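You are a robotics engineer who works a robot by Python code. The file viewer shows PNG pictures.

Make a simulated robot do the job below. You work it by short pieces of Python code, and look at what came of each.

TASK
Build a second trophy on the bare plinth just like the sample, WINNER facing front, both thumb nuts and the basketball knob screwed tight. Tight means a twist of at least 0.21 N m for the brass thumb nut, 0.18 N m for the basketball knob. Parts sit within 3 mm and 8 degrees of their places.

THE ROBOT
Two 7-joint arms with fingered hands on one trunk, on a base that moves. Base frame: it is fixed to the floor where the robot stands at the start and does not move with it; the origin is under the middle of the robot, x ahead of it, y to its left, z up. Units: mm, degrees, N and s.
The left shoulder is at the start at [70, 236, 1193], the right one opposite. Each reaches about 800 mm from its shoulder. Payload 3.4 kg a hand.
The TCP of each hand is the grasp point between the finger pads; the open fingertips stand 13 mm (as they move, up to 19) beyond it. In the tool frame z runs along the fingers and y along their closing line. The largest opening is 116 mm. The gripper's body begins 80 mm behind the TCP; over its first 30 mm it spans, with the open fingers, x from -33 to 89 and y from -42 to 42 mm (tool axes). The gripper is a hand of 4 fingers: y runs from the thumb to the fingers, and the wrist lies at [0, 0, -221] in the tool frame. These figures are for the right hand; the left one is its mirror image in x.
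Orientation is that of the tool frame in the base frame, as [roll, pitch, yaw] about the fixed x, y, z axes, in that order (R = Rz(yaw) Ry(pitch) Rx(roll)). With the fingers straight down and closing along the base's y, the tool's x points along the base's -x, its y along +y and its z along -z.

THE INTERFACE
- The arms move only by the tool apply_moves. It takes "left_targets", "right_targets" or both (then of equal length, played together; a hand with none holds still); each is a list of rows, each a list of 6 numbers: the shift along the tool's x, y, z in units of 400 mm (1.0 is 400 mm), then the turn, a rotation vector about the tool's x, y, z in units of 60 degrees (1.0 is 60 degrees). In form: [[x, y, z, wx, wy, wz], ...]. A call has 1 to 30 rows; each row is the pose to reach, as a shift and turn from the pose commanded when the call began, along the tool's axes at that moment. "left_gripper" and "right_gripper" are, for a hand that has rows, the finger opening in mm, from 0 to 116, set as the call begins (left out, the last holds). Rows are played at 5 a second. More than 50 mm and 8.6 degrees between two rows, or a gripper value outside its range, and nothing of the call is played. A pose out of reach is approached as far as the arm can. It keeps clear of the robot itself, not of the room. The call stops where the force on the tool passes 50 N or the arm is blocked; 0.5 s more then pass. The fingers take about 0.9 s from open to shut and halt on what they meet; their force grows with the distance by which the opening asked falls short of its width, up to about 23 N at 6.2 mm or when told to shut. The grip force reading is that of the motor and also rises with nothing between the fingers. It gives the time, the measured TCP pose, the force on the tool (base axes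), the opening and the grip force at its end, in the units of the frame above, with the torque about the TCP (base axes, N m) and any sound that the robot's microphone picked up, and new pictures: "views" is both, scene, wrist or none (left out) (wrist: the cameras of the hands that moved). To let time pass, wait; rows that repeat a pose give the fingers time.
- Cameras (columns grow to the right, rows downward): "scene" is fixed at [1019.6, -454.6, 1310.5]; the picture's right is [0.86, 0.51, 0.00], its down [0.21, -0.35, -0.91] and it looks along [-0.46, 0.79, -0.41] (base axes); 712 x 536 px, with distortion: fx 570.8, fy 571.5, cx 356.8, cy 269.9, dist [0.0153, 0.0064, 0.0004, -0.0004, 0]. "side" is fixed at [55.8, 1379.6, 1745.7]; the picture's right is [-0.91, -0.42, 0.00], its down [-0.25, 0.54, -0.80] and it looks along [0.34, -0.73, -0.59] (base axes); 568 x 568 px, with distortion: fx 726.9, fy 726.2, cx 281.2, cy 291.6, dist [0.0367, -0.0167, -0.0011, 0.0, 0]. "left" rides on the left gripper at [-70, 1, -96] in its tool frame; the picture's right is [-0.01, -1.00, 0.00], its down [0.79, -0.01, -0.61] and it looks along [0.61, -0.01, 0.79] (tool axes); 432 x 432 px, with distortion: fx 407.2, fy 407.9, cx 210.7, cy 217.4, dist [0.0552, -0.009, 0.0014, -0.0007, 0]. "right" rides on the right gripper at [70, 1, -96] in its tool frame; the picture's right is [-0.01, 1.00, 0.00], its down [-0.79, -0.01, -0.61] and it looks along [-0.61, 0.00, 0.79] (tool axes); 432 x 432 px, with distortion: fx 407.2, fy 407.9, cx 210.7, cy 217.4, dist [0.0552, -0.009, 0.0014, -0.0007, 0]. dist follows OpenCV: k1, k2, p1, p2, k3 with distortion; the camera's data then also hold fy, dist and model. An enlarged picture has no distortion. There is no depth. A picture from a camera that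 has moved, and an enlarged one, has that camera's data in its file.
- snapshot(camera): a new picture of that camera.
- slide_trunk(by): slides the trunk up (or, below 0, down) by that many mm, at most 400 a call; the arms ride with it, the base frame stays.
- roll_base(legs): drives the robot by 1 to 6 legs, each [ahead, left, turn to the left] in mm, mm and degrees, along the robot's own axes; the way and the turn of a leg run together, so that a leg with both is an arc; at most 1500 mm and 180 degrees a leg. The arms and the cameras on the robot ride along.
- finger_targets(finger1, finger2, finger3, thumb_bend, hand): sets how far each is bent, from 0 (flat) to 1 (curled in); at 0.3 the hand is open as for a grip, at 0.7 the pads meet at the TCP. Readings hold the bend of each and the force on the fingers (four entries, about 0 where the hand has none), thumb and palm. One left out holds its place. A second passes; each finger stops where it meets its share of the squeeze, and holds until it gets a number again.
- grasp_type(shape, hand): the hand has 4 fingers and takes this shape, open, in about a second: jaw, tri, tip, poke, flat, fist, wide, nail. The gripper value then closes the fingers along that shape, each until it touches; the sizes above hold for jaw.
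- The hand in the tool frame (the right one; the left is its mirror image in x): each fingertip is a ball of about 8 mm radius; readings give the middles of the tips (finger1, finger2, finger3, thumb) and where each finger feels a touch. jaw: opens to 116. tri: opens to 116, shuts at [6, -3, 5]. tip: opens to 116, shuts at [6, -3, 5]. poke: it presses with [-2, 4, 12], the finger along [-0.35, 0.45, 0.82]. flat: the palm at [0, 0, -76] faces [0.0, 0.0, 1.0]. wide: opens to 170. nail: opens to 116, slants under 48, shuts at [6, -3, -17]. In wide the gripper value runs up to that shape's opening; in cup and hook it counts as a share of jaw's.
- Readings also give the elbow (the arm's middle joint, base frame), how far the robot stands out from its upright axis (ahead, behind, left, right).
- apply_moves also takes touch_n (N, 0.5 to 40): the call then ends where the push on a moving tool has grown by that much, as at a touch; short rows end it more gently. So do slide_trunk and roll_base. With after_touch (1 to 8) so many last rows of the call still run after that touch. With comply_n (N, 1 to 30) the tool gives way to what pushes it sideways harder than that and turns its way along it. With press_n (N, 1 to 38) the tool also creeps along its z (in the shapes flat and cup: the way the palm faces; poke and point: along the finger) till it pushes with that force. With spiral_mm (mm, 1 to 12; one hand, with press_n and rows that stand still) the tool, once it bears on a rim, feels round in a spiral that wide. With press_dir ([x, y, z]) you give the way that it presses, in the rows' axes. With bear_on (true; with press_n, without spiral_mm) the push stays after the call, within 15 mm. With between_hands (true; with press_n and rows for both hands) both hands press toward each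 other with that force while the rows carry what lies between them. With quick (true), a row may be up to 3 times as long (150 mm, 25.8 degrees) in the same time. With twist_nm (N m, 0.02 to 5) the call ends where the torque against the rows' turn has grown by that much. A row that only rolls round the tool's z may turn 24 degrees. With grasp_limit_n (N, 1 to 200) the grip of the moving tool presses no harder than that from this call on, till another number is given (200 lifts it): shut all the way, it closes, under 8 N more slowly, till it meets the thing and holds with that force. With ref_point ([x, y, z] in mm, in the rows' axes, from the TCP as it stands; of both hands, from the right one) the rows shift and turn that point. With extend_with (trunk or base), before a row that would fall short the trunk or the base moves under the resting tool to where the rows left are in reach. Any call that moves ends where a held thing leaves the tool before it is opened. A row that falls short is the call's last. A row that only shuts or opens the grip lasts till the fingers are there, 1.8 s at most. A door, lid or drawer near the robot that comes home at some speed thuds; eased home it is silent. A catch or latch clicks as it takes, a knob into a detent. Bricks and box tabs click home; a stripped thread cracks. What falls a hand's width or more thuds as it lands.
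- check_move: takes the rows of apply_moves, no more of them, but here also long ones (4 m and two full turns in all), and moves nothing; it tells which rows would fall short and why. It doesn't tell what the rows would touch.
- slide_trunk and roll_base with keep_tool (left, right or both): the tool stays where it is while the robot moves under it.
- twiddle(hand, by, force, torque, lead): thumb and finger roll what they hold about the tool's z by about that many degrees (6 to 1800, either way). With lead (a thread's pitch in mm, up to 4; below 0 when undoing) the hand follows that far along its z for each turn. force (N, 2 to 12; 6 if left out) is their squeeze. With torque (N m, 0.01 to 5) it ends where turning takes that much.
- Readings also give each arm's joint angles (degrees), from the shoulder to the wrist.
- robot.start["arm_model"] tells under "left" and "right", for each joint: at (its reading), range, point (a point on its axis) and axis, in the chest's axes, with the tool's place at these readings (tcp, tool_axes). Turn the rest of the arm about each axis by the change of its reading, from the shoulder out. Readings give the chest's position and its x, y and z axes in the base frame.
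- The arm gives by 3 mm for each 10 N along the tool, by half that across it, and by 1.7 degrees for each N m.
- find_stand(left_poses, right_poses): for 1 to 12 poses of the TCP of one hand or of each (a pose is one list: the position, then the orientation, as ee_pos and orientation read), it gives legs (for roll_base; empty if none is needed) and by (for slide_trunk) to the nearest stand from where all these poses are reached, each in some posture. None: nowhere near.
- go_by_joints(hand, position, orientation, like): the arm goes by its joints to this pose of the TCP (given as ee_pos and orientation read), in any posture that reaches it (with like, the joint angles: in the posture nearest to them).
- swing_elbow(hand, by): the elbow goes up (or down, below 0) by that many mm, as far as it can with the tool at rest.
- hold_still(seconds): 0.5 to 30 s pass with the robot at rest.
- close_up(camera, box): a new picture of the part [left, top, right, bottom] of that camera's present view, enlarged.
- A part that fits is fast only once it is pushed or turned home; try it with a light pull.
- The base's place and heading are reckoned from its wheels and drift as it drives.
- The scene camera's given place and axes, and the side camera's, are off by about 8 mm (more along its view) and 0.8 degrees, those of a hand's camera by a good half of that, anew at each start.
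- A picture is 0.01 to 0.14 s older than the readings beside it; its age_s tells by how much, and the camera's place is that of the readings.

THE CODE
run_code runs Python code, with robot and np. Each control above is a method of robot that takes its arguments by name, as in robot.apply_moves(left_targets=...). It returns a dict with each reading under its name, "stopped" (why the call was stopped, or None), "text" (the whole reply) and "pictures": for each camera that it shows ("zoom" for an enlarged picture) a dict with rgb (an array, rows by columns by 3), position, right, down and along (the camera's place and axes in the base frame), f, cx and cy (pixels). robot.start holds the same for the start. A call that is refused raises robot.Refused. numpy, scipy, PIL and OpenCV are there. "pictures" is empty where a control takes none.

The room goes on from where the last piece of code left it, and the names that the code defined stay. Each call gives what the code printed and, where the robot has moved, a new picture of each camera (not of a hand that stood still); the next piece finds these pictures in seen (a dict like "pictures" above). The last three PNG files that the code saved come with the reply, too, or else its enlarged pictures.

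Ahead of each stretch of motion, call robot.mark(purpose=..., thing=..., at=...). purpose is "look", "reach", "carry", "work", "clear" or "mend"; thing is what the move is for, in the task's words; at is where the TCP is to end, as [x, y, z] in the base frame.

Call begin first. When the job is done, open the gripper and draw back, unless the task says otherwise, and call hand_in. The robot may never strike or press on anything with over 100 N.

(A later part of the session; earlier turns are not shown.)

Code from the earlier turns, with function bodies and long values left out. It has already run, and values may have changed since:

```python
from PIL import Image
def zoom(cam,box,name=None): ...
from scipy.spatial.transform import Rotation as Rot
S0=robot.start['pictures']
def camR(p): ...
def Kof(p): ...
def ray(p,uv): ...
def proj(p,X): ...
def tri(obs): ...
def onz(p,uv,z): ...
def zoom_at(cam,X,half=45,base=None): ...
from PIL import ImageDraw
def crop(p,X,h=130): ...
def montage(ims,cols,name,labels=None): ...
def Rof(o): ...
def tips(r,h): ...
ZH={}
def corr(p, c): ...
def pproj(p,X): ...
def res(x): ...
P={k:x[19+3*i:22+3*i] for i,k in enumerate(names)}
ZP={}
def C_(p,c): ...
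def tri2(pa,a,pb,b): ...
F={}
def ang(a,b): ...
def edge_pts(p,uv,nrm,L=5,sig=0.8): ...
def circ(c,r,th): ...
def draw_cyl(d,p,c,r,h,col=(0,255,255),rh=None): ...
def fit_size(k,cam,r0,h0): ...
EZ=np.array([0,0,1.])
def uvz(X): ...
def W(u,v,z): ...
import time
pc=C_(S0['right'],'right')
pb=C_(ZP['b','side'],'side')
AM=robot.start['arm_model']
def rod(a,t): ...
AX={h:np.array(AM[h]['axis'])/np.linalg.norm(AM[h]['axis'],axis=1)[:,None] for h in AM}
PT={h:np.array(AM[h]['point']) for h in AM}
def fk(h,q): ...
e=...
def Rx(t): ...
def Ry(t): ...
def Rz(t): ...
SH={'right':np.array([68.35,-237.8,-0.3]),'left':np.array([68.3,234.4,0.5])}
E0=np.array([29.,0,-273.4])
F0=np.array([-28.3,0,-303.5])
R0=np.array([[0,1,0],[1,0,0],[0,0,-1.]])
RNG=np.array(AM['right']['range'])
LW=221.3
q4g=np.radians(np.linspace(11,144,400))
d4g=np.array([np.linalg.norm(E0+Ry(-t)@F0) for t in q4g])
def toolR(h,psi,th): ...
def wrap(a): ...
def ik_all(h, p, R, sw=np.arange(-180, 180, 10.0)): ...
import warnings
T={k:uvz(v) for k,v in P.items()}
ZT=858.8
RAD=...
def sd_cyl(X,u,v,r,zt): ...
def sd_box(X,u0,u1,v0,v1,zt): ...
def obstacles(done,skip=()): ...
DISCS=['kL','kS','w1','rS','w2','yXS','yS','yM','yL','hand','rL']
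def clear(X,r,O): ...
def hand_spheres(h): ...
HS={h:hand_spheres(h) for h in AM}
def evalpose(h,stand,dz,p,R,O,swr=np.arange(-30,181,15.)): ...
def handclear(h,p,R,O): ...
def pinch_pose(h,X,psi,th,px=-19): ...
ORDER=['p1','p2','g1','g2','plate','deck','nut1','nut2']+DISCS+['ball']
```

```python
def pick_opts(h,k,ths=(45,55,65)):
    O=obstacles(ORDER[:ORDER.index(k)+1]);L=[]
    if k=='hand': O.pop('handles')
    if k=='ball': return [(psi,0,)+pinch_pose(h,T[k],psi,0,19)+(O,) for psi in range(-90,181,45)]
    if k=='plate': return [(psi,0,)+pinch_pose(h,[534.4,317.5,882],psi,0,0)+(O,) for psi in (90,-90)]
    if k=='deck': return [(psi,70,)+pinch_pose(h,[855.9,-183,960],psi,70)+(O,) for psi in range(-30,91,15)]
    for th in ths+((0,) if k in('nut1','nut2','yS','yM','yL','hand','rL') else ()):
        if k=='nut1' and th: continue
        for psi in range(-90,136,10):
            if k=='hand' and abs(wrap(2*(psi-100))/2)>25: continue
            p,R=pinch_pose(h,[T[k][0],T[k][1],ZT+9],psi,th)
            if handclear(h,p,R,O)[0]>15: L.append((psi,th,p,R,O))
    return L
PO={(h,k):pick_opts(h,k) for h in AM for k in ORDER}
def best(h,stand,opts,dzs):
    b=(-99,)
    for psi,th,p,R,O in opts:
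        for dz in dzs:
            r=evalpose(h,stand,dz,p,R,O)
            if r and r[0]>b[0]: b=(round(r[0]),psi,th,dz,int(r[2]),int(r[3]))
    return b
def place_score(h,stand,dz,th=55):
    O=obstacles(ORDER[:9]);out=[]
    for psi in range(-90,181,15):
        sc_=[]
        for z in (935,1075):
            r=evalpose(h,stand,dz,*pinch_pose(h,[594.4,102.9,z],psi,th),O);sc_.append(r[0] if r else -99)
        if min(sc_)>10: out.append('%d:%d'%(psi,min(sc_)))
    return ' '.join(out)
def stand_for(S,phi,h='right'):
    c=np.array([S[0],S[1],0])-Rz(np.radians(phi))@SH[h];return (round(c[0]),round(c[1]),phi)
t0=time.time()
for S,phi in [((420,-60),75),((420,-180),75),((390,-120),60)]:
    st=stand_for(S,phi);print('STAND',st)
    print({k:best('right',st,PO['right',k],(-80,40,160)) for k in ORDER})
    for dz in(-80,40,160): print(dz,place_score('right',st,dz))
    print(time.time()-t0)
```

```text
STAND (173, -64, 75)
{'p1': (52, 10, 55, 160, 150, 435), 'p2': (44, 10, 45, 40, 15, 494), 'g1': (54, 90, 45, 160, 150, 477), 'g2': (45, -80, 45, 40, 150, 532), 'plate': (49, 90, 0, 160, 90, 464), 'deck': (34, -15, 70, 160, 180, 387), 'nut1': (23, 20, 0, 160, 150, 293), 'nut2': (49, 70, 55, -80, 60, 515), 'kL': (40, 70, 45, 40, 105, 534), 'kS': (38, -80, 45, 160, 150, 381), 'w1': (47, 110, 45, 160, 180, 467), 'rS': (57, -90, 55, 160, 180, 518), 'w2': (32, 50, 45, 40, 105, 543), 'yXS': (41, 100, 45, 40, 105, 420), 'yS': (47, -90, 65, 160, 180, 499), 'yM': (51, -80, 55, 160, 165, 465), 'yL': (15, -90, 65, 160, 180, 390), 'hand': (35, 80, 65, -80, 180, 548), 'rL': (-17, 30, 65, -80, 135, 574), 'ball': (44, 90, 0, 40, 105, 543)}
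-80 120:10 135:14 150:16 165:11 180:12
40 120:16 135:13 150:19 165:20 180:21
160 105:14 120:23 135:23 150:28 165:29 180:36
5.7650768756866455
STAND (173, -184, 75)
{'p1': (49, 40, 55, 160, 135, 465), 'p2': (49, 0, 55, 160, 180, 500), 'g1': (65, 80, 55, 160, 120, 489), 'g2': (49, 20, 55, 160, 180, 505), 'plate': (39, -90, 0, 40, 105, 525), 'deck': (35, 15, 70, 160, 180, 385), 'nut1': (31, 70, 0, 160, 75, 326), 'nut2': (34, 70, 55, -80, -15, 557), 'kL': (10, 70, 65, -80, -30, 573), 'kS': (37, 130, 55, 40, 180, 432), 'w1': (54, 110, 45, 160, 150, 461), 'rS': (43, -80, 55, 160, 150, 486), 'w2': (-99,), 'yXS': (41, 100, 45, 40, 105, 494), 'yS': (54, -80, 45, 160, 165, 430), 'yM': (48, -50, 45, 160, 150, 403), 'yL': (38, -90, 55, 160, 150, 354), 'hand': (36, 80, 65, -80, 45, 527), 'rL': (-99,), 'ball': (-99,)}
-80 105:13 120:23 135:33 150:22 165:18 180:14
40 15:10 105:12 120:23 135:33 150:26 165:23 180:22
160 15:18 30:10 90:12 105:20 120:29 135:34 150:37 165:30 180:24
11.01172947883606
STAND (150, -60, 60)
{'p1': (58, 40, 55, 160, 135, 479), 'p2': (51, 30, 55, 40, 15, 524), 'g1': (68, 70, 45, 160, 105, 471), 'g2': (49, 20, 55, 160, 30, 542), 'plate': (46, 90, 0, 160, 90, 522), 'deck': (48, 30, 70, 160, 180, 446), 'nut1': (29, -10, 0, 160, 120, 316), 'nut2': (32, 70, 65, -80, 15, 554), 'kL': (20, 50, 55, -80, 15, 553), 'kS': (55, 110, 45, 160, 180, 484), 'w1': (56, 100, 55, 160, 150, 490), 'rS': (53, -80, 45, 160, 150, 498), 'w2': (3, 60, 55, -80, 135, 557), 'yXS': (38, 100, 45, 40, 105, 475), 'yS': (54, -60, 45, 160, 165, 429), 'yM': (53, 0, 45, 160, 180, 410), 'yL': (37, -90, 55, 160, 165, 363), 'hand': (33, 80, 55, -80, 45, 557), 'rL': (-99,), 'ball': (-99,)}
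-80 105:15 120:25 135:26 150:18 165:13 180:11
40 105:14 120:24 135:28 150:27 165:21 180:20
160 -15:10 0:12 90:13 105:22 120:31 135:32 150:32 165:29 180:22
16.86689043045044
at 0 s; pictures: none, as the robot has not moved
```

```python
LK=['plate','kL','w2','yXS','rL','ball']
for st in [(155,110,30),(150,40,35),(148,0,45),(205,100,0),(165,140,-20)]:
    print('STAND',st,np.array([st[0],st[1],0])+Rz(np.radians(st[2]))@SH['right'],np.array([st[0],st[1],0])+Rz(np.radians(st[2]))@SH['left'])
    print({k:best('right',st,PO['right',k],(-120,0,120)) for k in ORDER if k not in LK})
    print({k:best('left',st,PO['left',k],(-120,0,120)) for k in LK+['nut2']})
    for h in('right','left'):
        for dz in(-120,0,120): print(h,dz,place_score(h,st,dz))
```

```text
STAND (155, 110, 30) [333.09 -61.77  -0.3 ] [ 96.95 347.15   0.5 ]
{'p1': (68, 30, 45, 120, 60, 484), 'p2': (62, 10, 55, 0, 15, 538), 'g1': (73, 70, 45, 120, 75, 482), 'g2': (55, 30, 55, -120, 75, 525), 'deck': (55, 15, 70, 120, 135, 450), 'nut1': (28, -10, 0, 120, 75, 312), 'nut2': (12, 50, 45, -120, 0, 572), 'kS': (52, 50, 55, 120, 165, 440), 'w1': (55, 90, 45, 120, 75, 472), 'rS': (56, 20, 45, 120, 30, 534), 'yS': (60, 110, 0, 120, 120, 527), 'yM': (61, -90, 0, 120, 120, 529), 'yL': (38, 110, 45, 120, 180, 534), 'hand': (-99,)}
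{'plate': (35, -90, 0, 0, 105, 447), 'kL': (61, -10, 55, -120, 75, 475), 'w2': (20, -10, 65, -120, 45, 566), 'yXS': (47, -40, 65, -120, 75, 466), 'rL': (-99,), 'ball': (-99,), 'nut2': (-99,)}
right -120 90:15 105:26 120:29 135:18
right 0 -45:10 90:16 105:26 120:30 135:25 150:16 165:17
right 120 -75:11 -60:11 -45:11 -30:10 75:10 90:19 105:29 120:39 135:30 150:27 165:19 180:15
left -120 -90:19 -75:27 -60:31 -45:31 -30:27 -15:19 0:10
left 0 -90:20 -75:28 -60:31 -45:31 -30:27 -15:19 0:10
left 120 -90:13 -75:23 -60:28 -45:29 -30:27 -15:20
STAND (150, 40, 35) [ 342.39 -115.59   -0.3 ] [ 71.5  271.18   0.5 ]
{'p1': (67, 40, 55, 120, 75, 488), 'p2': (64, 20, 45, 0, 60, 536), 'g1': (75, 70, 45, 120, 75, 482), 'g2': (60, 30, 55, 0, 45, 522), 'deck': (53, 15, 70, 120, 135, 425), 'nut1': (28, 40, 0, 120, 60, 314), 'nut2': (-99,), 'kS': (51, 50, 55, 120, 165, 408), 'w1': (55, 100, 45, 120, 75, 477), 'rS': (56, -10, 55, 120, 150, 454), 'yS': (56, -90, 0, 120, 135, 517), 'yM': (63, -80, 0, 120, 120, 505), 'yL': (49, 120, 45, 120, 180, 494), 'hand': (-99,)}
{'plate': (35, -90, 0, 0, 105, 473), 'kL': (52, 0, 55, -120, 90, 516), 'w2': (-99,), 'yXS': (47, -20, 65, -120, 90, 461), 'rL': (-99,), 'ball': (-99,), 'nut2': (-99,)}
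right -120 -30:11 90:14 105:25 120:35 135:23 150:14
right 0 -60:10 -45:11 -30:11 90:14 105:25 120:34 135:29 150:20 165:14 180:10
right 120 -60:11 -45:13 -30:12 -15:11 0:13 90:18 105:28 120:38 135:36 150:27 165:20 180:17
left -120 -90:17 -75:28 -60:33 -45:35 -30:33 -15:27 0:19 15:10
left 0 -90:19 -75:28 -60:34 -45:36 -30:34 -15:28 0:19 15:10
left 120 -75:22 -60:29 -45:32 -30:32 -15:28 0:19
STAND (148, 0, 45) [ 364.48 -119.82   -0.3 ] [ 30.55 214.04   0.5 ]
{'p1': (62, 40, 45, 120, 75, 472), 'p2': (56, 10, 45, 0, 30, 499), 'g1': (70, 80, 45, 120, 75, 484), 'g2': (53, 40, 55, 0, 45, 526), 'deck': (47, 15, 70, 120, 150, 407), 'nut1': (25, 40, 0, 120, 60, 301), 'nut2': (16, 50, 45, -120, 15, 564), 'kS': (50, 60, 55, 120, 180, 416), 'w1': (57, 80, 55, 120, 135, 437), 'rS': (49, -10, 55, 120, 165, 439), 'yS': (50, -10, 55, 120, 180, 411), 'yM': (54, -30, 0, 120, 135, 493), 'yL': (33, 130, 55, 0, 180, 461), 'hand': (10, -60, 55, -120, -15, 573)}
{'plate': (24, 90, 0, -120, 105, 515), 'kL': (34, 10, 65, -120, 90, 551), 'w2': (-99,), 'yXS': (32, -10, 65, -120, 90, 497), 'rL': (-99,), 'ball': (-99,), 'nut2': (-99,)}
right -120 90:10 105:20 120:30 135:26 150:16
right 0 90:10 105:20 120:30 135:30 150:23 165:16 180:14
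right 120 -45:10 0:11 90:14 105:23 120:33 135:39 150:27 165:23 180:19
left -120 -75:14 -60:23 -45:27 -30:27 -15:24 0:16
left 0 -75:15 -60:23 -45:27 -30:28 -15:23 0:16
left 120 -60:18 -45:23 -30:25 -15:23 0:17
STAND (205, 100, 0) [ 273.35 -137.8    -0.3 ] [273.3 334.4   0.5]
{'p1': (57, 40, 55, 0, 75, 489), 'p2': (62, 10, 55, -120, 75, 533), 'g1': (56, 70, 55, -120, 75, 459), 'g2': (49, 20, 55, -120, 75, 528), 'deck': (65, 30, 70, 0, 60, 452), 'nut1': (41, 10, 0, 120, 90, 369), 'nut2': (-99,), 'kS': (62, 60, 45, 120, 75, 443), 'w1': (66, 70, 45, 120, 75, 470), 'rS': (73, 20, 45, 0, 75, 483), 'yS': (75, 10, 45, 120, 90, 481), 'yM': (76, 30, 45, 120, 75, 493), 'yL': (56, 20, 65, 120, 165, 421), 'hand': (-99,)}
{'plate': (33, 90, 0, 120, 75, 333), 'kL': (61, -20, 45, 120, 90, 460), 'w2': (74, -20, 45, 0, 75, 478), 'yXS': (66, -60, 45, 120, 60, 455), 'rL': (61, -10, 55, -120, 75, 539), 'ball': (46, -90, 0, 120, 90, 513), 'nut2': (-99,)}
right -120 -30:14 -15:16 0:20 15:12 60:13 75:21 90:31 105:42 120:28 135:18
right 0 -15:15 0:20 15:13 60:13 75:21 90:31 105:42 120:33 135:25 150:17 165:10
right 120 -15:14 0:22 15:16 30:12 45:13 60:17 75:24 90:34 105:45 120:41 135:30 150:23
left -120 -90:30 -75:20 -60:12 -15:11 0:18 15:16 30:15
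left 0 -90:31 -75:21 -60:13 -15:11 0:19 15:15 30:10
left 120 -90:34 -75:24 -60:16 -45:12 -30:11 -15:15 0:22 15:15
STAND (165, 140, -20) [ 147.9  -106.84   -0.3 ] [309.35 336.9    0.5 ]
{'p1': (27, 20, 65, -120, 90, 537), 'p2': (-99,), 'g1': (30, 50, 65, -120, 90, 518), 'g2': (-99,), 'deck': (50, 15, 70, -120, 90, 525), 'nut1': (43, -40, 0, 120, 90, 460), 'nut2': (-99,), 'kS': (66, 40, 45, 0, 75, 454), 'w1': (55, 40, 55, -120, 75, 429), 'rS': (58, 0, 55, -120, 75, 530), 'yS': (65, 0, 45, -120, 75, 505), 'yM': (60, 20, 55, -120, 75, 502), 'yL': (67, 30, 45, 120, 75, 462), 'hand': (-99,)}
{'plate': (26, -90, 0, 120, 60, 306), 'kL': (56, -20, 55, 120, 150, 447), 'w2': (76, -20, 45, 120, 105, 500), 'yXS': (61, -80, 45, 120, 75, 467), 'rL': (68, -20, 55, -120, 75, 521), 'ball': (53, -45, 0, 120, 105, 468), 'nut2': (9, -50, 45, -120, -15, 566)}
right -120 -15:17 0:28 15:29 30:29 45:32 60:40 75:49 90:39 105:28 120:12
right 0 -15:15 0:25 15:30 30:29 45:33 60:40 75:50 90:43 105:34 120:21
right 120 -15:14 0:24 15:31 30:32 45:36 60:43 75:45 90:38 105:27
left -120 -90:22 -75:13 0:15 15:12 30:14 45:10
left 0 -90:22 -75:13 0:15 15:15 30:16 45:16 60:10
left 120 -90:26 -75:16 -60:10 -15:11 0:17 15:17 30:12 45:14 60:10 180:12
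at 0 s; pictures: none, as the robot has not moved
```

```python
def leg_for(a,b):
    d=Rz(-np.radians(a[2]))[:2,:2]@(np.array(b[:2],float)-a[:2]);t=np.radians(b[2]-a[2])
    if abs(t)<1e-6: return [d[0],d[1],0]
    Vm=np.array([[np.sin(t),-(1-np.cos(t))],[1-np.cos(t),np.sin(t)]])/t
    x=np.linalg.solve(Vm,d);return [x[0],x[1],np.degrees(t)]
def sim_leg(a,leg,n=20):
    out=[]
    for s in np.linspace(0,1,n+1)[1:]:
        t=np.radians(leg[2])*s
        Vm=np.array([[np.sin(t),-(1-np.cos(t))],[1-np.cos(t),np.sin(t)]])/t if abs(t)>1e-6 else np.eye(2)
        out.append(list(np.array(a[:2])+Rz(np.radians(a[2]))[:2,:2]@Vm@(np.array(leg[:2])*s))+[a[2]+np.degrees(t)])
    return np.array(out)
def base_clear(tr):
    k=np.abs(np.cos(np.radians(tr[:,2])))+np.abs(np.sin(np.radians(tr[:,2])))
    return round((462-tr[:,0]-(135*k+100)).min()),round((462-tr[:,0]-235*k).min())
a=np.array([0,0,-24.9]);Tst=np.array([182,-205,85.])
lg=leg_for(a,Tst);tr=sim_leg(a,lg);print(lg,base_clear(tr));print(tr[::2])
print('S',np.array([Tst[0],Tst[1],0])+Rz(np.radians(85))@SH['right'])
def show(h,st,dz,p,R,O,tag):
    out=[]
    for sw in (60,90,120,150):
        r=evalpose(h,st,dz,p,R,O,np.array([sw],float))
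        out.append('%d:%s'%(sw,'-' if r is None else '%d[%s]'%(r[0],' '.join('%d'%v for v in r[1]))))
    print(tag,' '.join(out))
O=obstacles([])
for dz in (40,):
  for psi in (0,90,180,-90):
    for k,X in [('p1',[859,16,868]),('p2',[945,-283,868]),('sR',[594,48,955]),('sRlow',[594,48,892]),('sL',[594,158,950]),('plate',[534,317,882])]:
        show('right',Tst,dz,*pinch_pose('right',X,psi,0,19),O,'%s psi%d dz%d'%(k,psi,dz))
```

```text
[np.float64(64.29514249339968), np.float64(-314.6480290044651), np.float64(109.9)] (34, 21)
[[  -2.95  -15.78  -19.4 ]
 [  -4.27  -47.82   -8.41]
 [   0.54  -79.52    2.58]
 [  11.3  -109.72   13.57]
 [  27.63 -137.32   24.56]
 [  48.92 -161.3    35.55]
 [  74.39 -180.78   46.54]
 [ 103.1  -195.05   57.53]
 [ 134.01 -203.58   68.52]
 [ 165.98 -206.06   79.51]]
S [ 424.85 -157.64   -0.3 ]
p1 psi0 dz40 60:21[-25 52 40 82 55 -93 145] 90:12[-53 68 43 82 78 -76 152] 120:45[54 101 -88 82 -77 57 -27] 150:35[-15 111 -43 82 -46 41 -38]
p2 psi0 dz40 60:16[-49 43 78 56 56 -89 98] 90:15[110 131 -112 56 83 -76 103] 120:22[88 124 -122 56 110 -63 101] 150:19[64 116 -127 56 142 -52 92]
sR psi0 dz40 60:- 90:15[100 107 -111 138 79 -84 -152] 120:15[18 116 -40 138 92 -58 -150] 150:6[-7 140 -27 138 112 -32 -159]
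sRlow psi0 dz40 60:13[-33 48 22 133 -126 101 14] 90:9[115 106 -137 133 68 -78 -152] 120:20[4 108 -39 133 79 -53 -144] 150:13[-23 133 -22 133 91 -27 -141]
sL psi0 dz40 60:7[10 58 -6 116 63 -107 -158] 90:30[57 81 -66 116 -97 84 28] 120:31[-32 115 11 116 -79 60 28] 150:5[-30 141 -4 116 126 -38 -164]
plate psi0 dz40 60:21[51 37 -49 72 -122 93 18] 90:37[74 43 -87 72 -98 77 24] 120:19[97 38 -127 72 -72 61 22] 150:-
p1 psi90 dz40 60:21[-26 53 43 79 56 -93 51] 90:12[124 112 -134 79 79 -76 58] 120:44[61 102 -95 79 103 -58 57] 150:36[-10 110 -48 79 -44 42 -134]
p2 psi90 dz40 60:17[130 129 -101 43 57 -86 2] 90:20[113 126 -114 43 84 -76 5] 120:19[95 120 -127 43 113 -66 3] 150:9[75 112 -137 43 145 -58 -3]
sR psi90 dz40 60:- 90:15[97 113 -108 138 79 -84 111] 120:15[29 119 -53 138 92 -57 113] 150:6[-2 140 -35 138 112 -31 105]
sRlow psi90 dz40 60:13[-38 44 30 134 -126 101 -81] 90:16[108 112 -130 134 67 -78 111] 120:19[22 109 -58 134 79 -53 119] 150:15[-17 131 -31 134 90 -27 123]
sL psi90 dz40 60:7[0 58 3 118 63 -107 108] 90:30[19 85 -28 118 82 -84 115] 120:33[-21 113 0 118 99 -60 115] 150:7[-25 139 -10 118 125 -37 102]
plate psi90 dz40 60:20[46 41 -45 77 57 -94 107] 90:37[72 49 -86 77 80 -77 114] 120:17[99 43 -129 77 105 -60 113] 150:-
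p1 psi180 dz40 60:23[-18 57 36 70 56 -91 -40] 90:22[-43 72 34 70 81 -76 -34] 120:50[55 96 -88 70 106 -60 -36] 150:38[-24 107 -34 70 -41 46 133]
p2 psi180 dz40 60:12[-44 58 74 31 57 -83 -90] 90:12[119 118 -120 31 86 -76 -87] 120:11[104 113 -135 31 115 -68 -89] 150:-
sR psi180 dz40 60:5[-32 51 37 133 64 -109 11] 90:20[99 110 -109 133 80 -84 18] 120:20[25 116 -48 133 95 -58 19] 150:7[-5 139 -33 133 116 -33 9]
sRlow psi180 dz40 60:13[-33 46 28 128 54 -101 6] 90:13[113 110 -133 128 70 -78 18] 120:25[17 108 -51 128 83 -53 25] 150:16[-19 130 -29 128 99 -27 24]
sL psi180 dz40 60:8[6 59 0 111 63 -106 14] 90:30[42 83 -50 111 82 -84 21] 120:33[-27 113 5 111 101 -60 20] 150:8[-28 138 -8 111 129 -39 7]
plate psi180 dz40 60:22[50 39 -46 69 57 -92 12] 90:37[73 46 -86 69 82 -77 18] 120:19[96 41 -127 69 108 -61 16] 150:-
p1 psi-90 dz40 60:22[-17 56 33 74 56 -92 -126] 90:24[-41 72 32 74 80 -76 -120] 120:50[42 96 -76 74 105 -59 -120] 150:36[-27 110 -30 74 -42 44 47]
p2 psi-90 dz40 60:19[-46 50 75 48 -123 87 8] 90:21[113 125 -115 48 -95 76 12] 120:21[92 118 -125 48 -67 64 10] 150:17[67 110 -129 48 -35 55 2]
sR psi-90 dz40 60:5[-25 54 28 132 64 -109 -73] 90:21[103 104 -113 132 80 -84 -65] 120:21[13 114 -36 132 95 -58 -64] 150:7[-10 139 -26 132 117 -33 -74]
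sRlow psi-90 dz40 60:13[-28 49 21 128 54 -101 -77] 90:7[-58 75 38 128 70 -78 -66] 120:25[0 107 -33 128 83 -53 -59] 150:14[-25 132 -21 128 100 -28 -61]
sL psi-90 dz40 60:8[15 58 -9 109 63 -106 -72] 90:30[63 79 -71 109 83 -84 -65] 120:28[-37 115 16 109 102 -61 -66] 150:6[-33 140 -3 109 130 -40 -79]
plate psi-90 dz40 60:23[55 34 -50 63 57 -91 -76] 90:37[74 40 -87 63 82 -77 -71] 120:21[94 36 -125 63 109 -63 -73] 150:-
at 0 s; pictures: none, as the robot has not moved
```

```python
for st in [(168,30,15),(168,-20,15),(160,0,20)]:
    print('STAND',st,np.array([st[0],st[1],0])+Rz(np.radians(st[2]))@SH['right'],np.array([st[0],st[1],0])+Rz(np.radians(st[2]))@SH['left'])
    print({k:best('right',st,PO['right',k],(0,)) for k in ORDER if k not in LK})
    print({k:best('left',st,PO['left',k],(0,)) for k in LK})
    for h in('right','left'):
        for dz in(0,60): print(h,dz,place_score(h,st,dz))
    lg=leg_for(a,st);print(lg,base_clear(sim_leg(a,lg)))
st=(168,0,15)
for psi in (0,15,30,45,60,75,90,105):
    for k,X,th in [('sR',[594,48,955],50),('sRlow',[594,48,892],50),('rodtop',[594,103,1075],55),('rodlow',[594,103,935],55)]:
        show('right',st,0,*pinch_pose('right',X,psi,th),O,'%s psi%d'%(k,psi))
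```

```text
STAND (168, 30, 15) [ 295.57 -182.01   -0.3 ] [173.31 274.09   0.5 ]
{'p1': (64, 40, 45, 0, 75, 488), 'p2': (62, 10, 55, 0, 45, 527), 'g1': (61, 70, 55, 0, 75, 480), 'g2': (56, 30, 55, 0, 30, 542), 'deck': (67, 45, 70, 0, 45, 461), 'nut1': (28, 20, 0, 0, 90, 312), 'nut2': (-99,), 'kS': (48, 80, 45, 0, 75, 393), 'w1': (59, 90, 45, 0, 75, 439), 'rS': (63, 40, 45, 0, 75, 485), 'yS': (50, 40, 55, 0, 45, 452), 'yM': (59, 50, 45, 0, 75, 445), 'yL': (40, 100, 55, 0, 135, 436), 'hand': (-99,)}
{'plate': (33, -90, 0, 0, 90, 373), 'kL': (75, -10, 45, 0, 75, 489), 'w2': (50, 0, 55, 0, 75, 546), 'yXS': (67, -50, 45, 0, 75, 478), 'rL': (-99,), 'ball': (27, 0, 0, 0, 75, 562)}
right 0 -15:14 0:20 15:18 30:12 45:11 60:13 75:20 90:29 105:40 120:36 135:31 150:17 165:13
right 60 -30:11 -15:16 0:24 15:18 30:13 45:11 60:13 75:20 90:29 105:40 120:41 135:34 150:21 165:17
left 0 -90:42 -75:43 -60:33 -45:25 -30:20 -15:20 0:24 15:20 30:12
left 60 -90:45 -75:43 -60:33 -45:25 -30:21 -15:21 0:25 15:23 30:15
[np.float64(168.1622498171713), np.float64(45.293916402245), np.float64(39.9)] (29, 6)
STAND (168, -20, 15) [ 295.57 -232.01   -0.3 ] [173.31 224.09   0.5 ]
{'p1': (56, 40, 45, 0, 75, 501), 'p2': (62, 10, 55, 0, 45, 517), 'g1': (54, 60, 55, 0, 75, 478), 'g2': (60, 30, 55, 0, 45, 532), 'deck': (64, 45, 70, 0, 45, 447), 'nut1': (34, 40, 0, 0, 90, 339), 'nut2': (-99,), 'kS': (51, 90, 45, 0, 75, 403), 'w1': (63, 90, 45, 0, 75, 445), 'rS': (64, 40, 45, 0, 75, 462), 'yS': (54, 60, 45, 0, 75, 467), 'yM': (62, 60, 45, 0, 75, 450), 'yL': (41, 100, 65, 0, 150, 434), 'hand': (-99,)}
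{'plate': (33, -90, 0, 0, 90, 383), 'kL': (76, 0, 45, 0, 75, 502), 'w2': (37, 10, 55, 0, 30, 555), 'yXS': (70, -40, 45, 0, 75, 472), 'rL': (-99,), 'ball': (9, 0, 0, 0, -30, 573)}
right 0 -15:12 0:18 15:24 30:22 45:19 60:20 75:25 90:34 105:45 120:39 135:32 150:18 165:11
right 60 -15:10 0:18 15:25 30:22 45:19 60:20 75:25 90:34 105:45 120:42 135:36 150:21
left 0 -90:38 -75:44 -60:33 -45:24 -30:18 -15:16 0:19 15:23 30:21 45:15
left 60 -90:41 -75:44 -60:33 -45:24 -30:18 -15:16 0:19 15:25 30:20 45:11
[np.float64(172.56499405055618), np.float64(-5.540576561208043), np.float64(39.9)] (29, 6)
STAND (160, 0, 20) [ 305.56 -200.08   -0.3 ] [144.01 243.62   0.5 ]
{'p1': (65, 40, 45, 0, 75, 483), 'p2': (62, 10, 55, 0, 45, 514), 'g1': (63, 70, 55, 0, 75, 476), 'g2': (60, 30, 55, 0, 45, 529), 'deck': (63, 45, 70, 0, 45, 446), 'nut1': (28, 10, 0, 0, 90, 312), 'nut2': (-99,), 'kS': (48, 90, 45, 0, 75, 401), 'w1': (59, 90, 45, 0, 75, 432), 'rS': (56, 50, 45, 0, 75, 492), 'yS': (46, 30, 55, 0, 30, 407), 'yM': (54, 60, 45, 0, 75, 453), 'yL': (39, 110, 55, 0, 135, 430), 'hand': (-99,)}
{'plate': (34, 90, 0, 0, 105, 406), 'kL': (70, 0, 45, 0, 75, 513), 'w2': (7, 10, 55, 0, -30, 575), 'yXS': (66, -30, 55, 0, 75, 465), 'rL': (-99,), 'ball': (-99,)}
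right 0 -15:14 0:19 15:21 30:14 45:12 60:14 75:19 90:28 105:39 120:38 135:31 150:19 165:13
right 60 -30:12 -15:16 0:21 15:21 30:15 45:12 60:14 75:20 90:28 105:39 120:42 135:35 150:22 165:17
left 0 -90:38 -75:50 -60:40 -45:31 -30:25 -15:24 0:27 15:22 30:15
left 60 -90:41 -75:51 -60:40 -45:31 -30:26 -15:24 0:24 15:26 30:16
[np.float64(164.01855046885308), np.float64(7.0178039566762065), np.float64(44.9)] (29, 1)
sR psi0 60:- 90:6[84 22 -101 128 -146 108 27] 120:24[111 12 -121 128 52 -90 -133] 150:13[133 -5 -133 128 65 -68 -120]
sRlow psi0 60:- 90:11[79 20 -110 122 25 -103 -148] 120:18[103 7 -128 122 44 -89 -127] 150:7[123 -12 -139 122 58 -69 -112]
rodtop psi0 60:- 90:- 120:16[119 8 -104 119 -114 98 34] 150:21[144 -1 -118 119 81 -75 -138]
rodlow psi0 60:- 90:5[81 9 -105 115 28 -109 -150] 120:20[105 -1 -121 115 50 -94 -131] 150:5[126 -17 -132 115 67 -73 -118]
sR psi15 60:- 90:10[84 32 -103 135 -153 95 15] 120:18[113 20 -125 135 40 -81 -142] 150:9[135 0 -137 135 48 -62 -122]
sRlow psi15 60:- 90:12[79 30 -111 129 16 -91 -159] 120:14[105 15 -132 129 30 -81 -136] 150:-
rodtop psi15 60:- 90:8[91 20 -86 129 -139 106 8] 120:24[121 17 -106 129 -122 87 25] 150:22[147 5 -122 129 70 -63 -142]
rodlow psi15 60:- 90:11[81 18 -106 124 20 -98 -160] 120:22[107 6 -124 124 37 -85 -138] 150:11[128 -11 -135 124 49 -68 -119]
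sR psi30 60:13[44 41 -69 140 12 -87 156] 90:6[84 43 -103 140 -157 79 1] 120:13[116 29 -130 140 29 -67 -153] 150:-
sRlow psi30 60:11[39 43 -76 134 2 -78 160] 90:- 120:10[106 24 -136 134 17 -69 -146] 150:-
rodtop psi30 60:10[60 23 -62 135 22 -104 154] 90:18[91 31 -85 135 -140 90 -2] 120:18[124 27 -110 135 -128 71 16] 150:18[151 12 -128 135 56 -50 -146]
rodlow psi30 60:9[48 31 -80 130 1 -86 162] 90:- 120:18[108 16 -128 130 24 -74 -146] 150:6[128 -3 -140 130 30 -61 -121]
sR psi45 60:13[35 48 -57 140 22 -71 138] 90:8[82 54 -102 140 -155 60 -14] 120:7[120 38 -137 140 20 -50 -164] 150:-
sRlow psi45 60:18[30 49 -64 135 11 -62 140] 90:- 120:6[108 34 -140 135 6 -52 -157] 150:-
rodtop psi45 60:15[57 33 -56 138 33 -88 142] 90:15[91 42 -85 138 -136 71 -16] 120:15[129 36 -117 138 -132 52 4] 150:9[154 18 -137 138 40 -33 -147]
rodlow psi45 60:20[42 40 -72 133 9 -68 147] 90:- 120:14[110 26 -132 133 12 -57 -155] 150:-
sR psi60 60:15[28 52 -46 138 39 -60 114] 90:15[80 61 -98 138 36 -43 141] 120:- 150:-
sRlow psi60 60:21[22 52 -51 132 30 -50 114] 90:21[72 58 -103 132 21 -38 147] 120:- 150:-
rodtop psi60 60:17[53 40 -49 136 47 -73 124] 90:17[92 51 -86 136 53 -53 143] 120:17[133 42 -125 136 -130 31 -12] 150:-
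rodlow psi60 60:22[36 45 -62 131 25 -53 124] 90:15[78 49 -103 131 19 -43 156] 120:8[112 34 -136 131 4 -37 -163] 150:-
sR psi75 60:21[26 52 -39 132 61 -56 88] 90:21[78 64 -94 132 63 -33 105] 120:10[-55 130 35 132 36 -11 150] 150:-
sRlow psi75 60:27[20 51 -43 126 55 -48 83] 90:27[69 61 -96 126 52 -27 107] 120:- 150:-
rodtop psi75 60:23[52 43 -45 130 66 -64 103] 90:23[92 55 -87 130 74 -40 113] 120:15[135 45 -131 130 78 -14 126] 150:-
rodlow psi75 60:27[33 46 -54 126 51 -46 94] 90:27[76 53 -99 126 44 -27 123] 120:- 150:-
sR psi90 60:30[30 51 -39 123 80 -59 64] 90:30[77 63 -91 123 96 -34 65] 120:8[-57 130 37 123 143 -12 33] 150:-
sRlow psi90 60:35[24 49 -42 118 77 -53 57] 90:35[68 60 -92 118 92 -29 60] 120:6[109 47 -140 118 151 -6 17] 150:-
rodtop psi90 60:31[53 44 -45 122 85 -63 79] 90:31[93 55 -88 122 104 -38 76] 120:14[133 45 -132 122 -28 17 -136] 150:-
rodlow psi90 60:36[36 45 -51 117 76 -49 65] 90:36[75 53 -95 117 91 -25 69] 120:- 150:-
sR psi105 60:40[37 47 -42 113 94 -67 45] 90:40[78 58 -90 113 117 -44 37] 120:- 150:-
sRlow psi105 60:45[31 46 -45 108 91 -63 37] 90:45[69 56 -91 108 115 -40 30] 120:- 150:-
rodtop psi105 60:42[58 41 -47 111 102 -68 58] 90:38[93 51 -89 111 -52 46 -133] 120:7[128 42 -131 111 -9 34 -164] 150:-
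rodlow psi105 60:47[41 41 -52 106 95 -58 42] 90:42[75 49 -93 106 121 -36 33] 120:- 150:-
at 0 s; pictures: none, as the robot has not moved
```

```python
Fst=(166,-20,15)
lg=leg_for(np.array([0,0,-24.9]),Fst);print(lg,base_clear(sim_leg(a,lg)))
Rb=Rz(np.radians(15));at=W(*(np.array([166,-20,0])+Rb@robot.start['right_ee_pos']))
robot.mark(purpose='reach',thing='purple spacer',at=[float(v) for v in at])
r=robot.roll_base(legs=[[float(v) for v in lg]])
print(r['text'])
```

```text
[np.float64(170.53161433201805), np.float64(-5.71668633054344), np.float64(39.9)] (31, 8)
time_s: 2.4
left_ee_pos: [153.7, 526.0, 1107.4]
left_orientation: [-179.9, 0.0, -140.2]
left_wrist_force: [-0.5, -0.4, -0.5]
left_ft_torque: [-0.02, -0.02, -0.02]
left_width: 115.6
left_grasp_force: 0.1
left_shape: jaw
left_bend: [0.3, 0.3, 0.3, 0.3]
left_finger forces: [0.1, 0.0, 0.0, 0.0, 0.1, 0.1]
left_fingertips: [[-19.3, 65.6, 5.0], [18.7, 65.3, 5.8], [19.7, -66.4, 4.6], [-19.0, -66.5, 5.0]]
left_joint angles: [33.9, 125.0, -18.2, 130.2, -55.2, 86.3, -66.8]
left_elbow: [-131.1, 416.1, 1333.2]
right_ee_pos: [357.9, 256.2, 1104.7]
right_orientation: [-179.9, 0.0, -140.3]
right_wrist_force: [0.3, -0.2, -0.3]
right_ft_torque: [-0.01, 0.01, -0.01]
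right_width: 115.9
right_grasp_force: 0.0
right_shape: jaw
right_bend: [0.3, 0.3, 0.3, 0.3]
right_finger forces: [0.1, 0.0, 0.0, 0.0, 0.0, 0.0]
right_fingertips: [[18.7, 65.8, 5.0], [-20.0, 66.4, 4.6], [-19.3, -66.1, 4.9], [18.8, -65.4, 4.9]]
right_joint angles: [147.1, 10.1, -109.4, 113.9, -37.2, 68.1, 172.5]
right_elbow: [498.6, -3.1, 1419.0]
trunk travel left (down, up): [-700.0, 240.0]
robot x, y, heading: [159.1, 52.7, 39.5]
stands out: [394.0, 263.0, 542.0, 322.0]
chest position: [158.5, 53.2, 1193.0]
chest axes: [[0.7691, 0.6391, -0.0004], [-0.6391, 0.7691, -0.0011], [-0.0004, 0.0011, 1.0]]
at 2 s; pictures: scene, right, left, side
```

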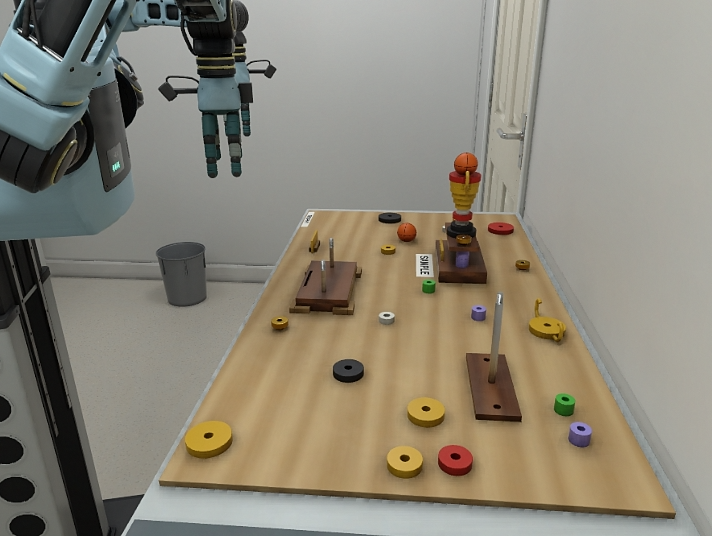

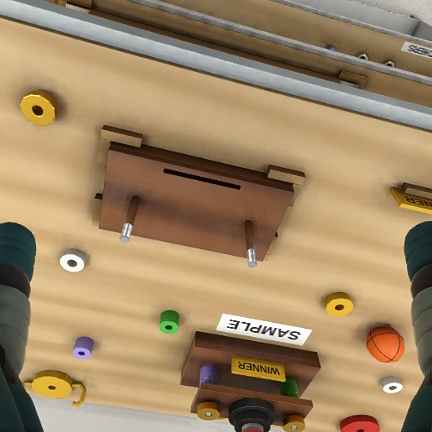

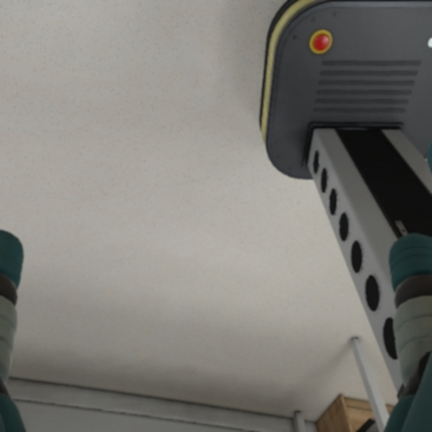

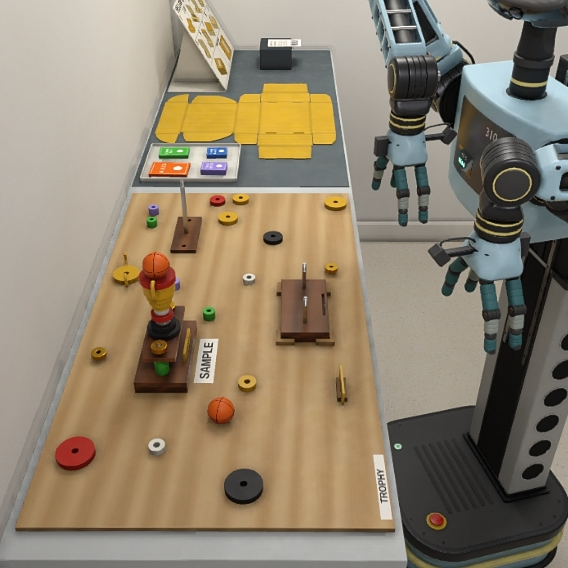

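```python
R1=r
W1=robot.snapshot(camera='right')['pictures']['right']
za=zoom('right',[175,305,325,432]);zb=zoom('right',[360,165,432,237]);zc=zoom('right',[100,130,300,290])
montage([Image.fromarray(z['rgb'][::-1,::-1]) for z in (za,zb,zc)],3,'z1.png')
ims=[];ZW={}
for k,X in [('nut1',P['nut1']),('w1',P['w1']),('p1',P['p1']),('g1',P['g1']),('yXS',P['yXS']),('w2',P['w2']),('sR',F['sR']),('sL',F['sL'])]:
    p=zoom_at('right',X,36,base=C_(W1,'right'));ZW[k]=p;im=Image.fromarray(p['rgb']);u,v=pproj(C_(p,'right'),X);d=ImageDraw.Draw(im);d.ellipse([u-3,v-3,u+3,v+3],outline=(255,0,0));ims.append(im);print(k,round(u,1),round(v,1))
montage(ims,4,'z2.png',list(ZW))
ims=[]
for h in ['left','right']:
    Tt=tips(r,h)
    for cam in ['scene','side']:
        p=zoom_at(cam,Tt.mean(0)+[0,0,20],half=70 if cam=='scene' else 60); ZH[h,cam,1]=p
        im=Image.fromarray(p['rgb']); d=ImageDraw.Draw(im)
        for i,t in enumerate(Tt):
            pc=C_(p,cam);u,v=pproj(pc,t); rr=8*p['f']/((t-p['position'])@p['along']); d.ellipse([u-rr,v-rr,u+rr,v+rr],outline=(255,0,0)); d.text((u,v),str(i),fill=(255,255,0))
            print(h,cam,i,round(u,1),round(v,1),round(rr,1))
        ims.append(im)
montage(ims,2,'z3.png')
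```

```text
nut1 214.7 215.9
w1 215.0 216.1
p1 215.2 216.8
g1 215.6 216.7
yXS 216.5 216.6
w2 227.2 216.5
sR 214.9 216.0
sL 215.8 216.1
left scene 0 389.9 346.0 17.7
left scene 1 305.2 350.6 17.7
left scene 2 293.6 397.8 19.5
left scene 3 388.7 395.4 19.4
left side 0 336.9 489.2 28.0
left side 1 457.0 468.7 27.8
left side 2 253.7 201.6 25.2
left side 3 140.2 220.8 25.4
right scene 0 298.1 347.3 23.1
right scene 1 410.8 341.2 23.0
right scene 2 401.3 430.0 26.0
right scene 3 275.5 435.2 26.2
right side 0 412.2 408.7 21.9
right side 1 313.2 422.5 22.1
right side 2 187.1 252.5 20.4
right side 3 279.2 241.6 20.3
at 2 s; pictures: z1.png, z2.png, z3.png
```

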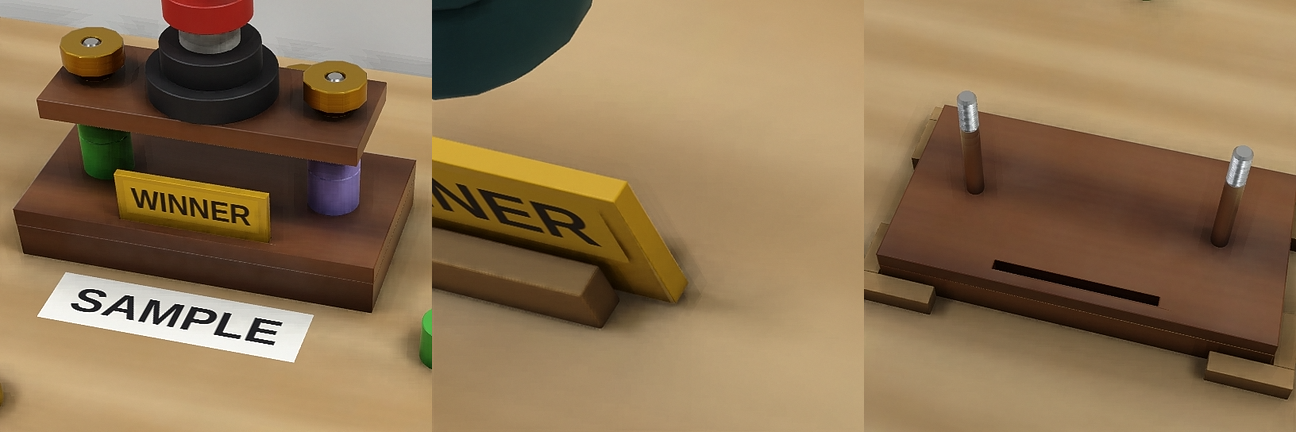

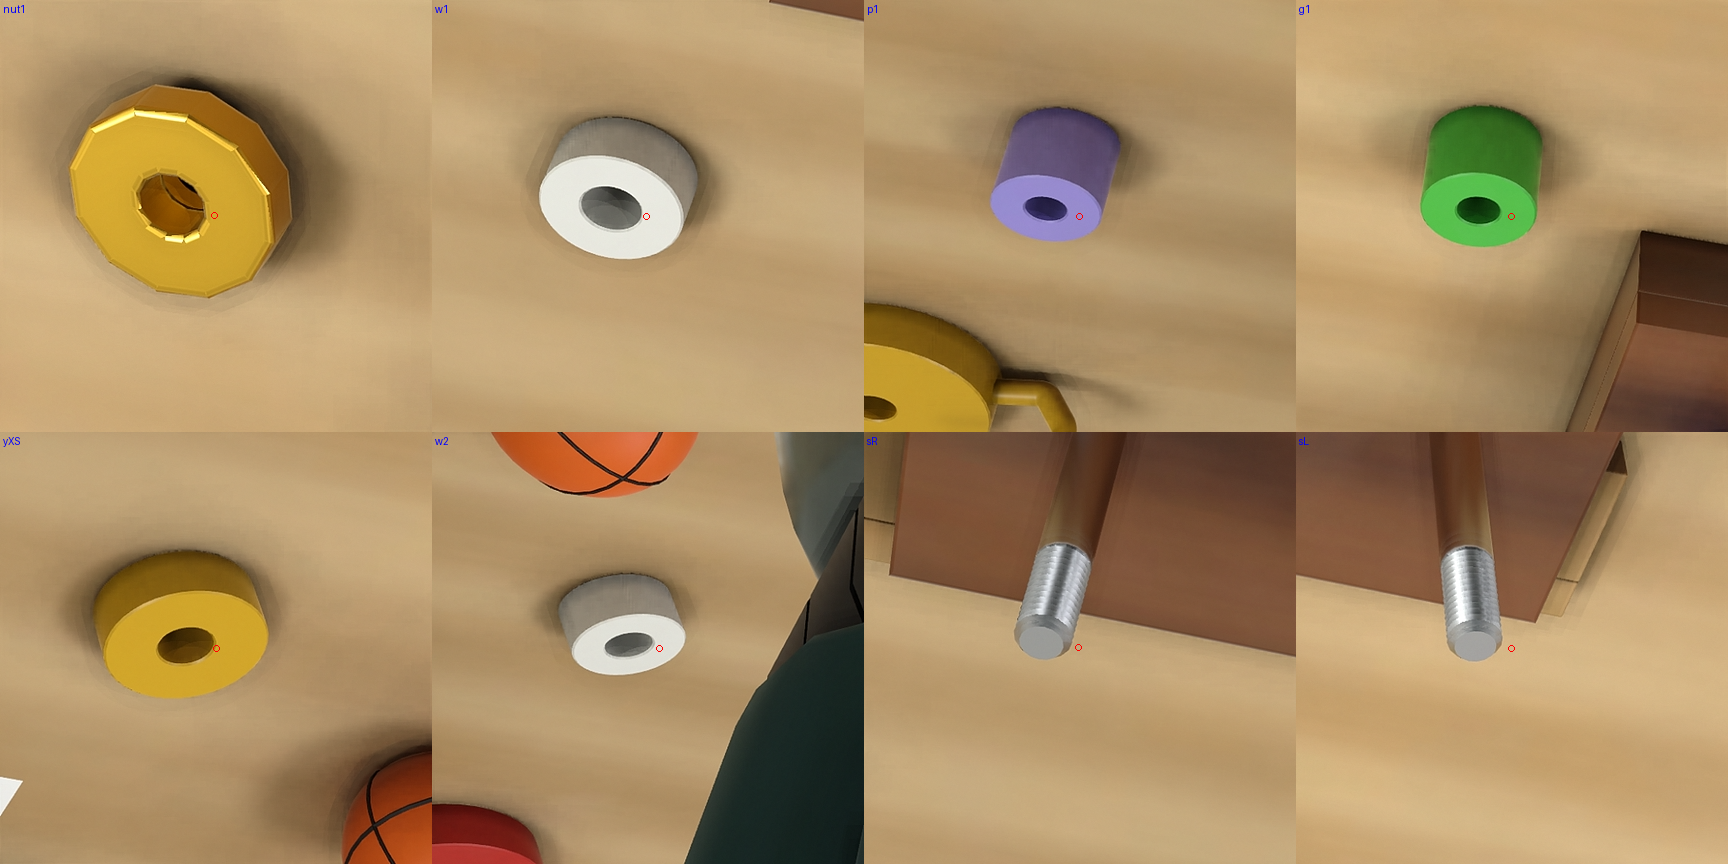

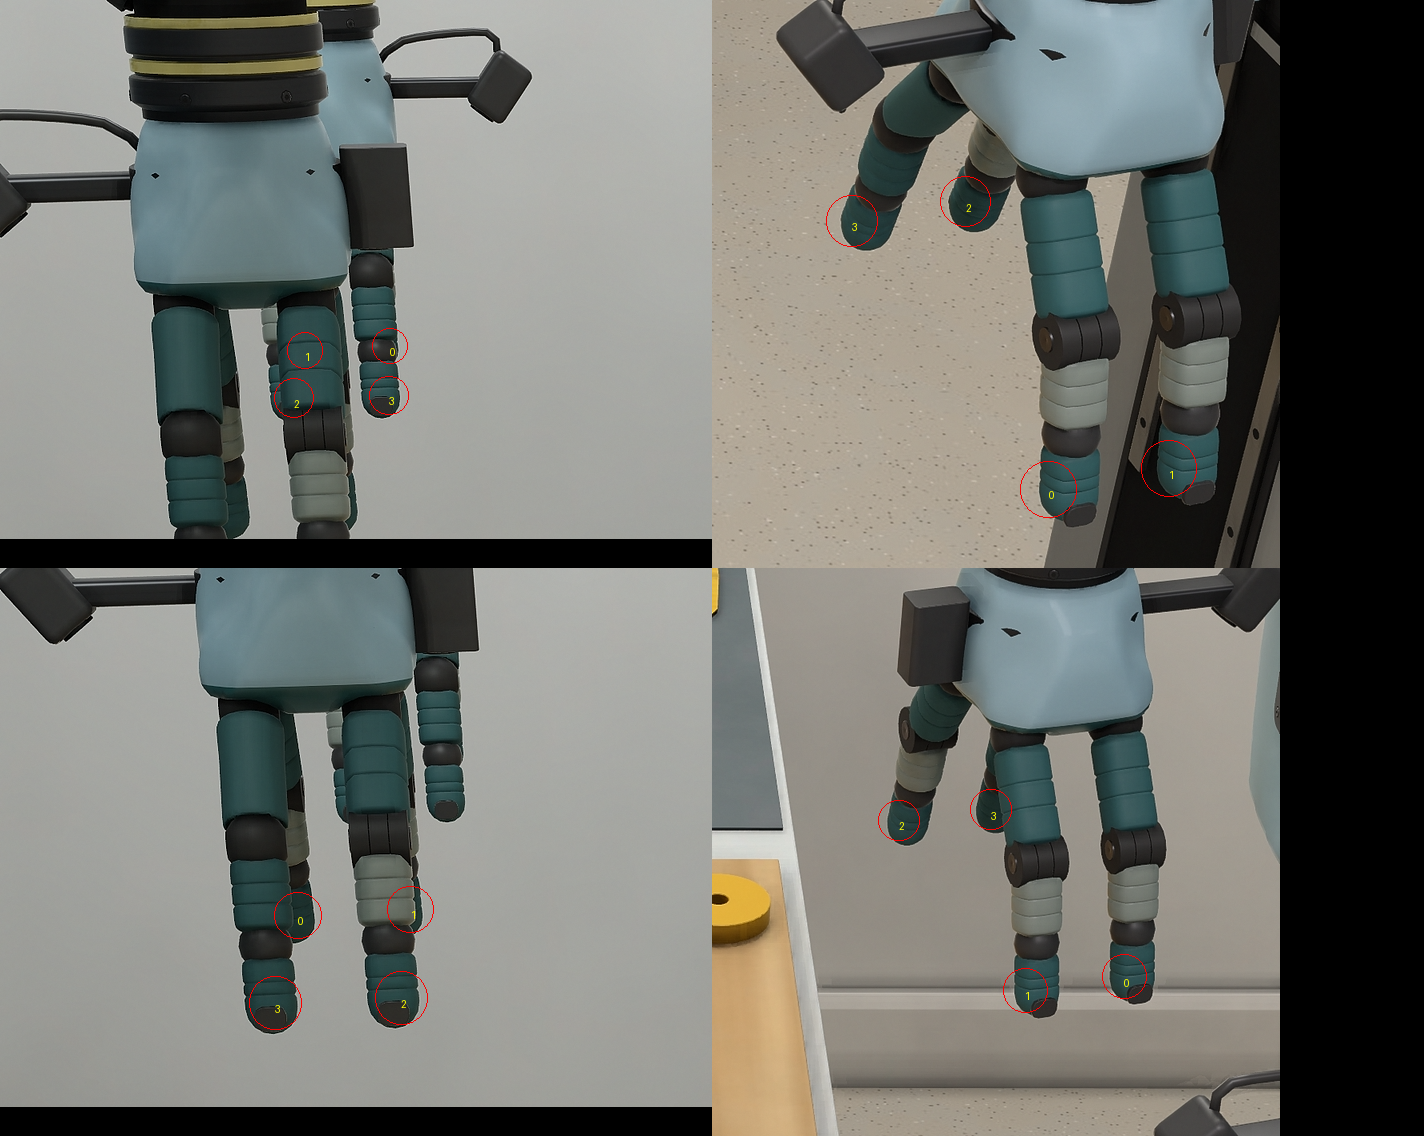

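```python
for rr,p,h in [(robot.start,S0['right'],'right'),(robot.start,S0['left'],'left'),(R1,W1,'right'),(R1,seen['right'],'right'),(R1,seen['left'],'left')]:
    Rt=Rof(rr[h+'_orientation']);print(h,Rt.T@(p['position']-np.array(rr[h+'_ee_pos'])),np.round(camR(p)@Rt,4).tolist())
print(robot.check_move(right_targets=[[0,0,0.1,0,0,0]]))
```

```text
right [ 67.57   1.03 -97.58] [[-0.0087, 1.0, -0.0022], [-0.7931, -0.0082, -0.609], [-0.609, -0.0035, 0.7932]]
left [-69.9    0.63 -97.5 ] [[-0.0063, -0.9999, -0.0013], [0.7946, -0.0043, -0.607], [0.6071, -0.0049, 0.7947]]
right [ 69.87  -1.04 -96.6 ] [[-0.009, 0.9999, 0.0005], [-0.7958, -0.0069, -0.6057], [-0.6056, -0.0059, 0.7957]]
right [ 69.87  -1.04 -96.6 ] [[-0.009, 0.9999, 0.0005], [-0.7958, -0.0069, -0.6057], [-0.6056, -0.0059, 0.7957]]
left [-68.65   0.68 -96.5 ] [[-0.0086, -0.9999, -0.0003], [0.7949, -0.0067, -0.6066], [0.6065, -0.0053, 0.795]]
{'stopped': None, 'text': 'every row is in reach\nright fingertips at the last pose, as now bent (base frame): [[302.0, 293.0, 1060.0], [331.0, 318.0, 1059.0], [415.0, 216.0, 1060.0], [386.0, 192.0, 1060.0]]', 'every row is in reach': '', 'right fingertips at the last pose, as now bent (base frame)': [[302.0, 293.0, 1060.0], [331.0, 318.0, 1059.0], [415.0, 216.0, 1060.0], [386.0, 192.0, 1060.0]], 'pictures': {}}
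at 2 s; pictures: scene, side
```

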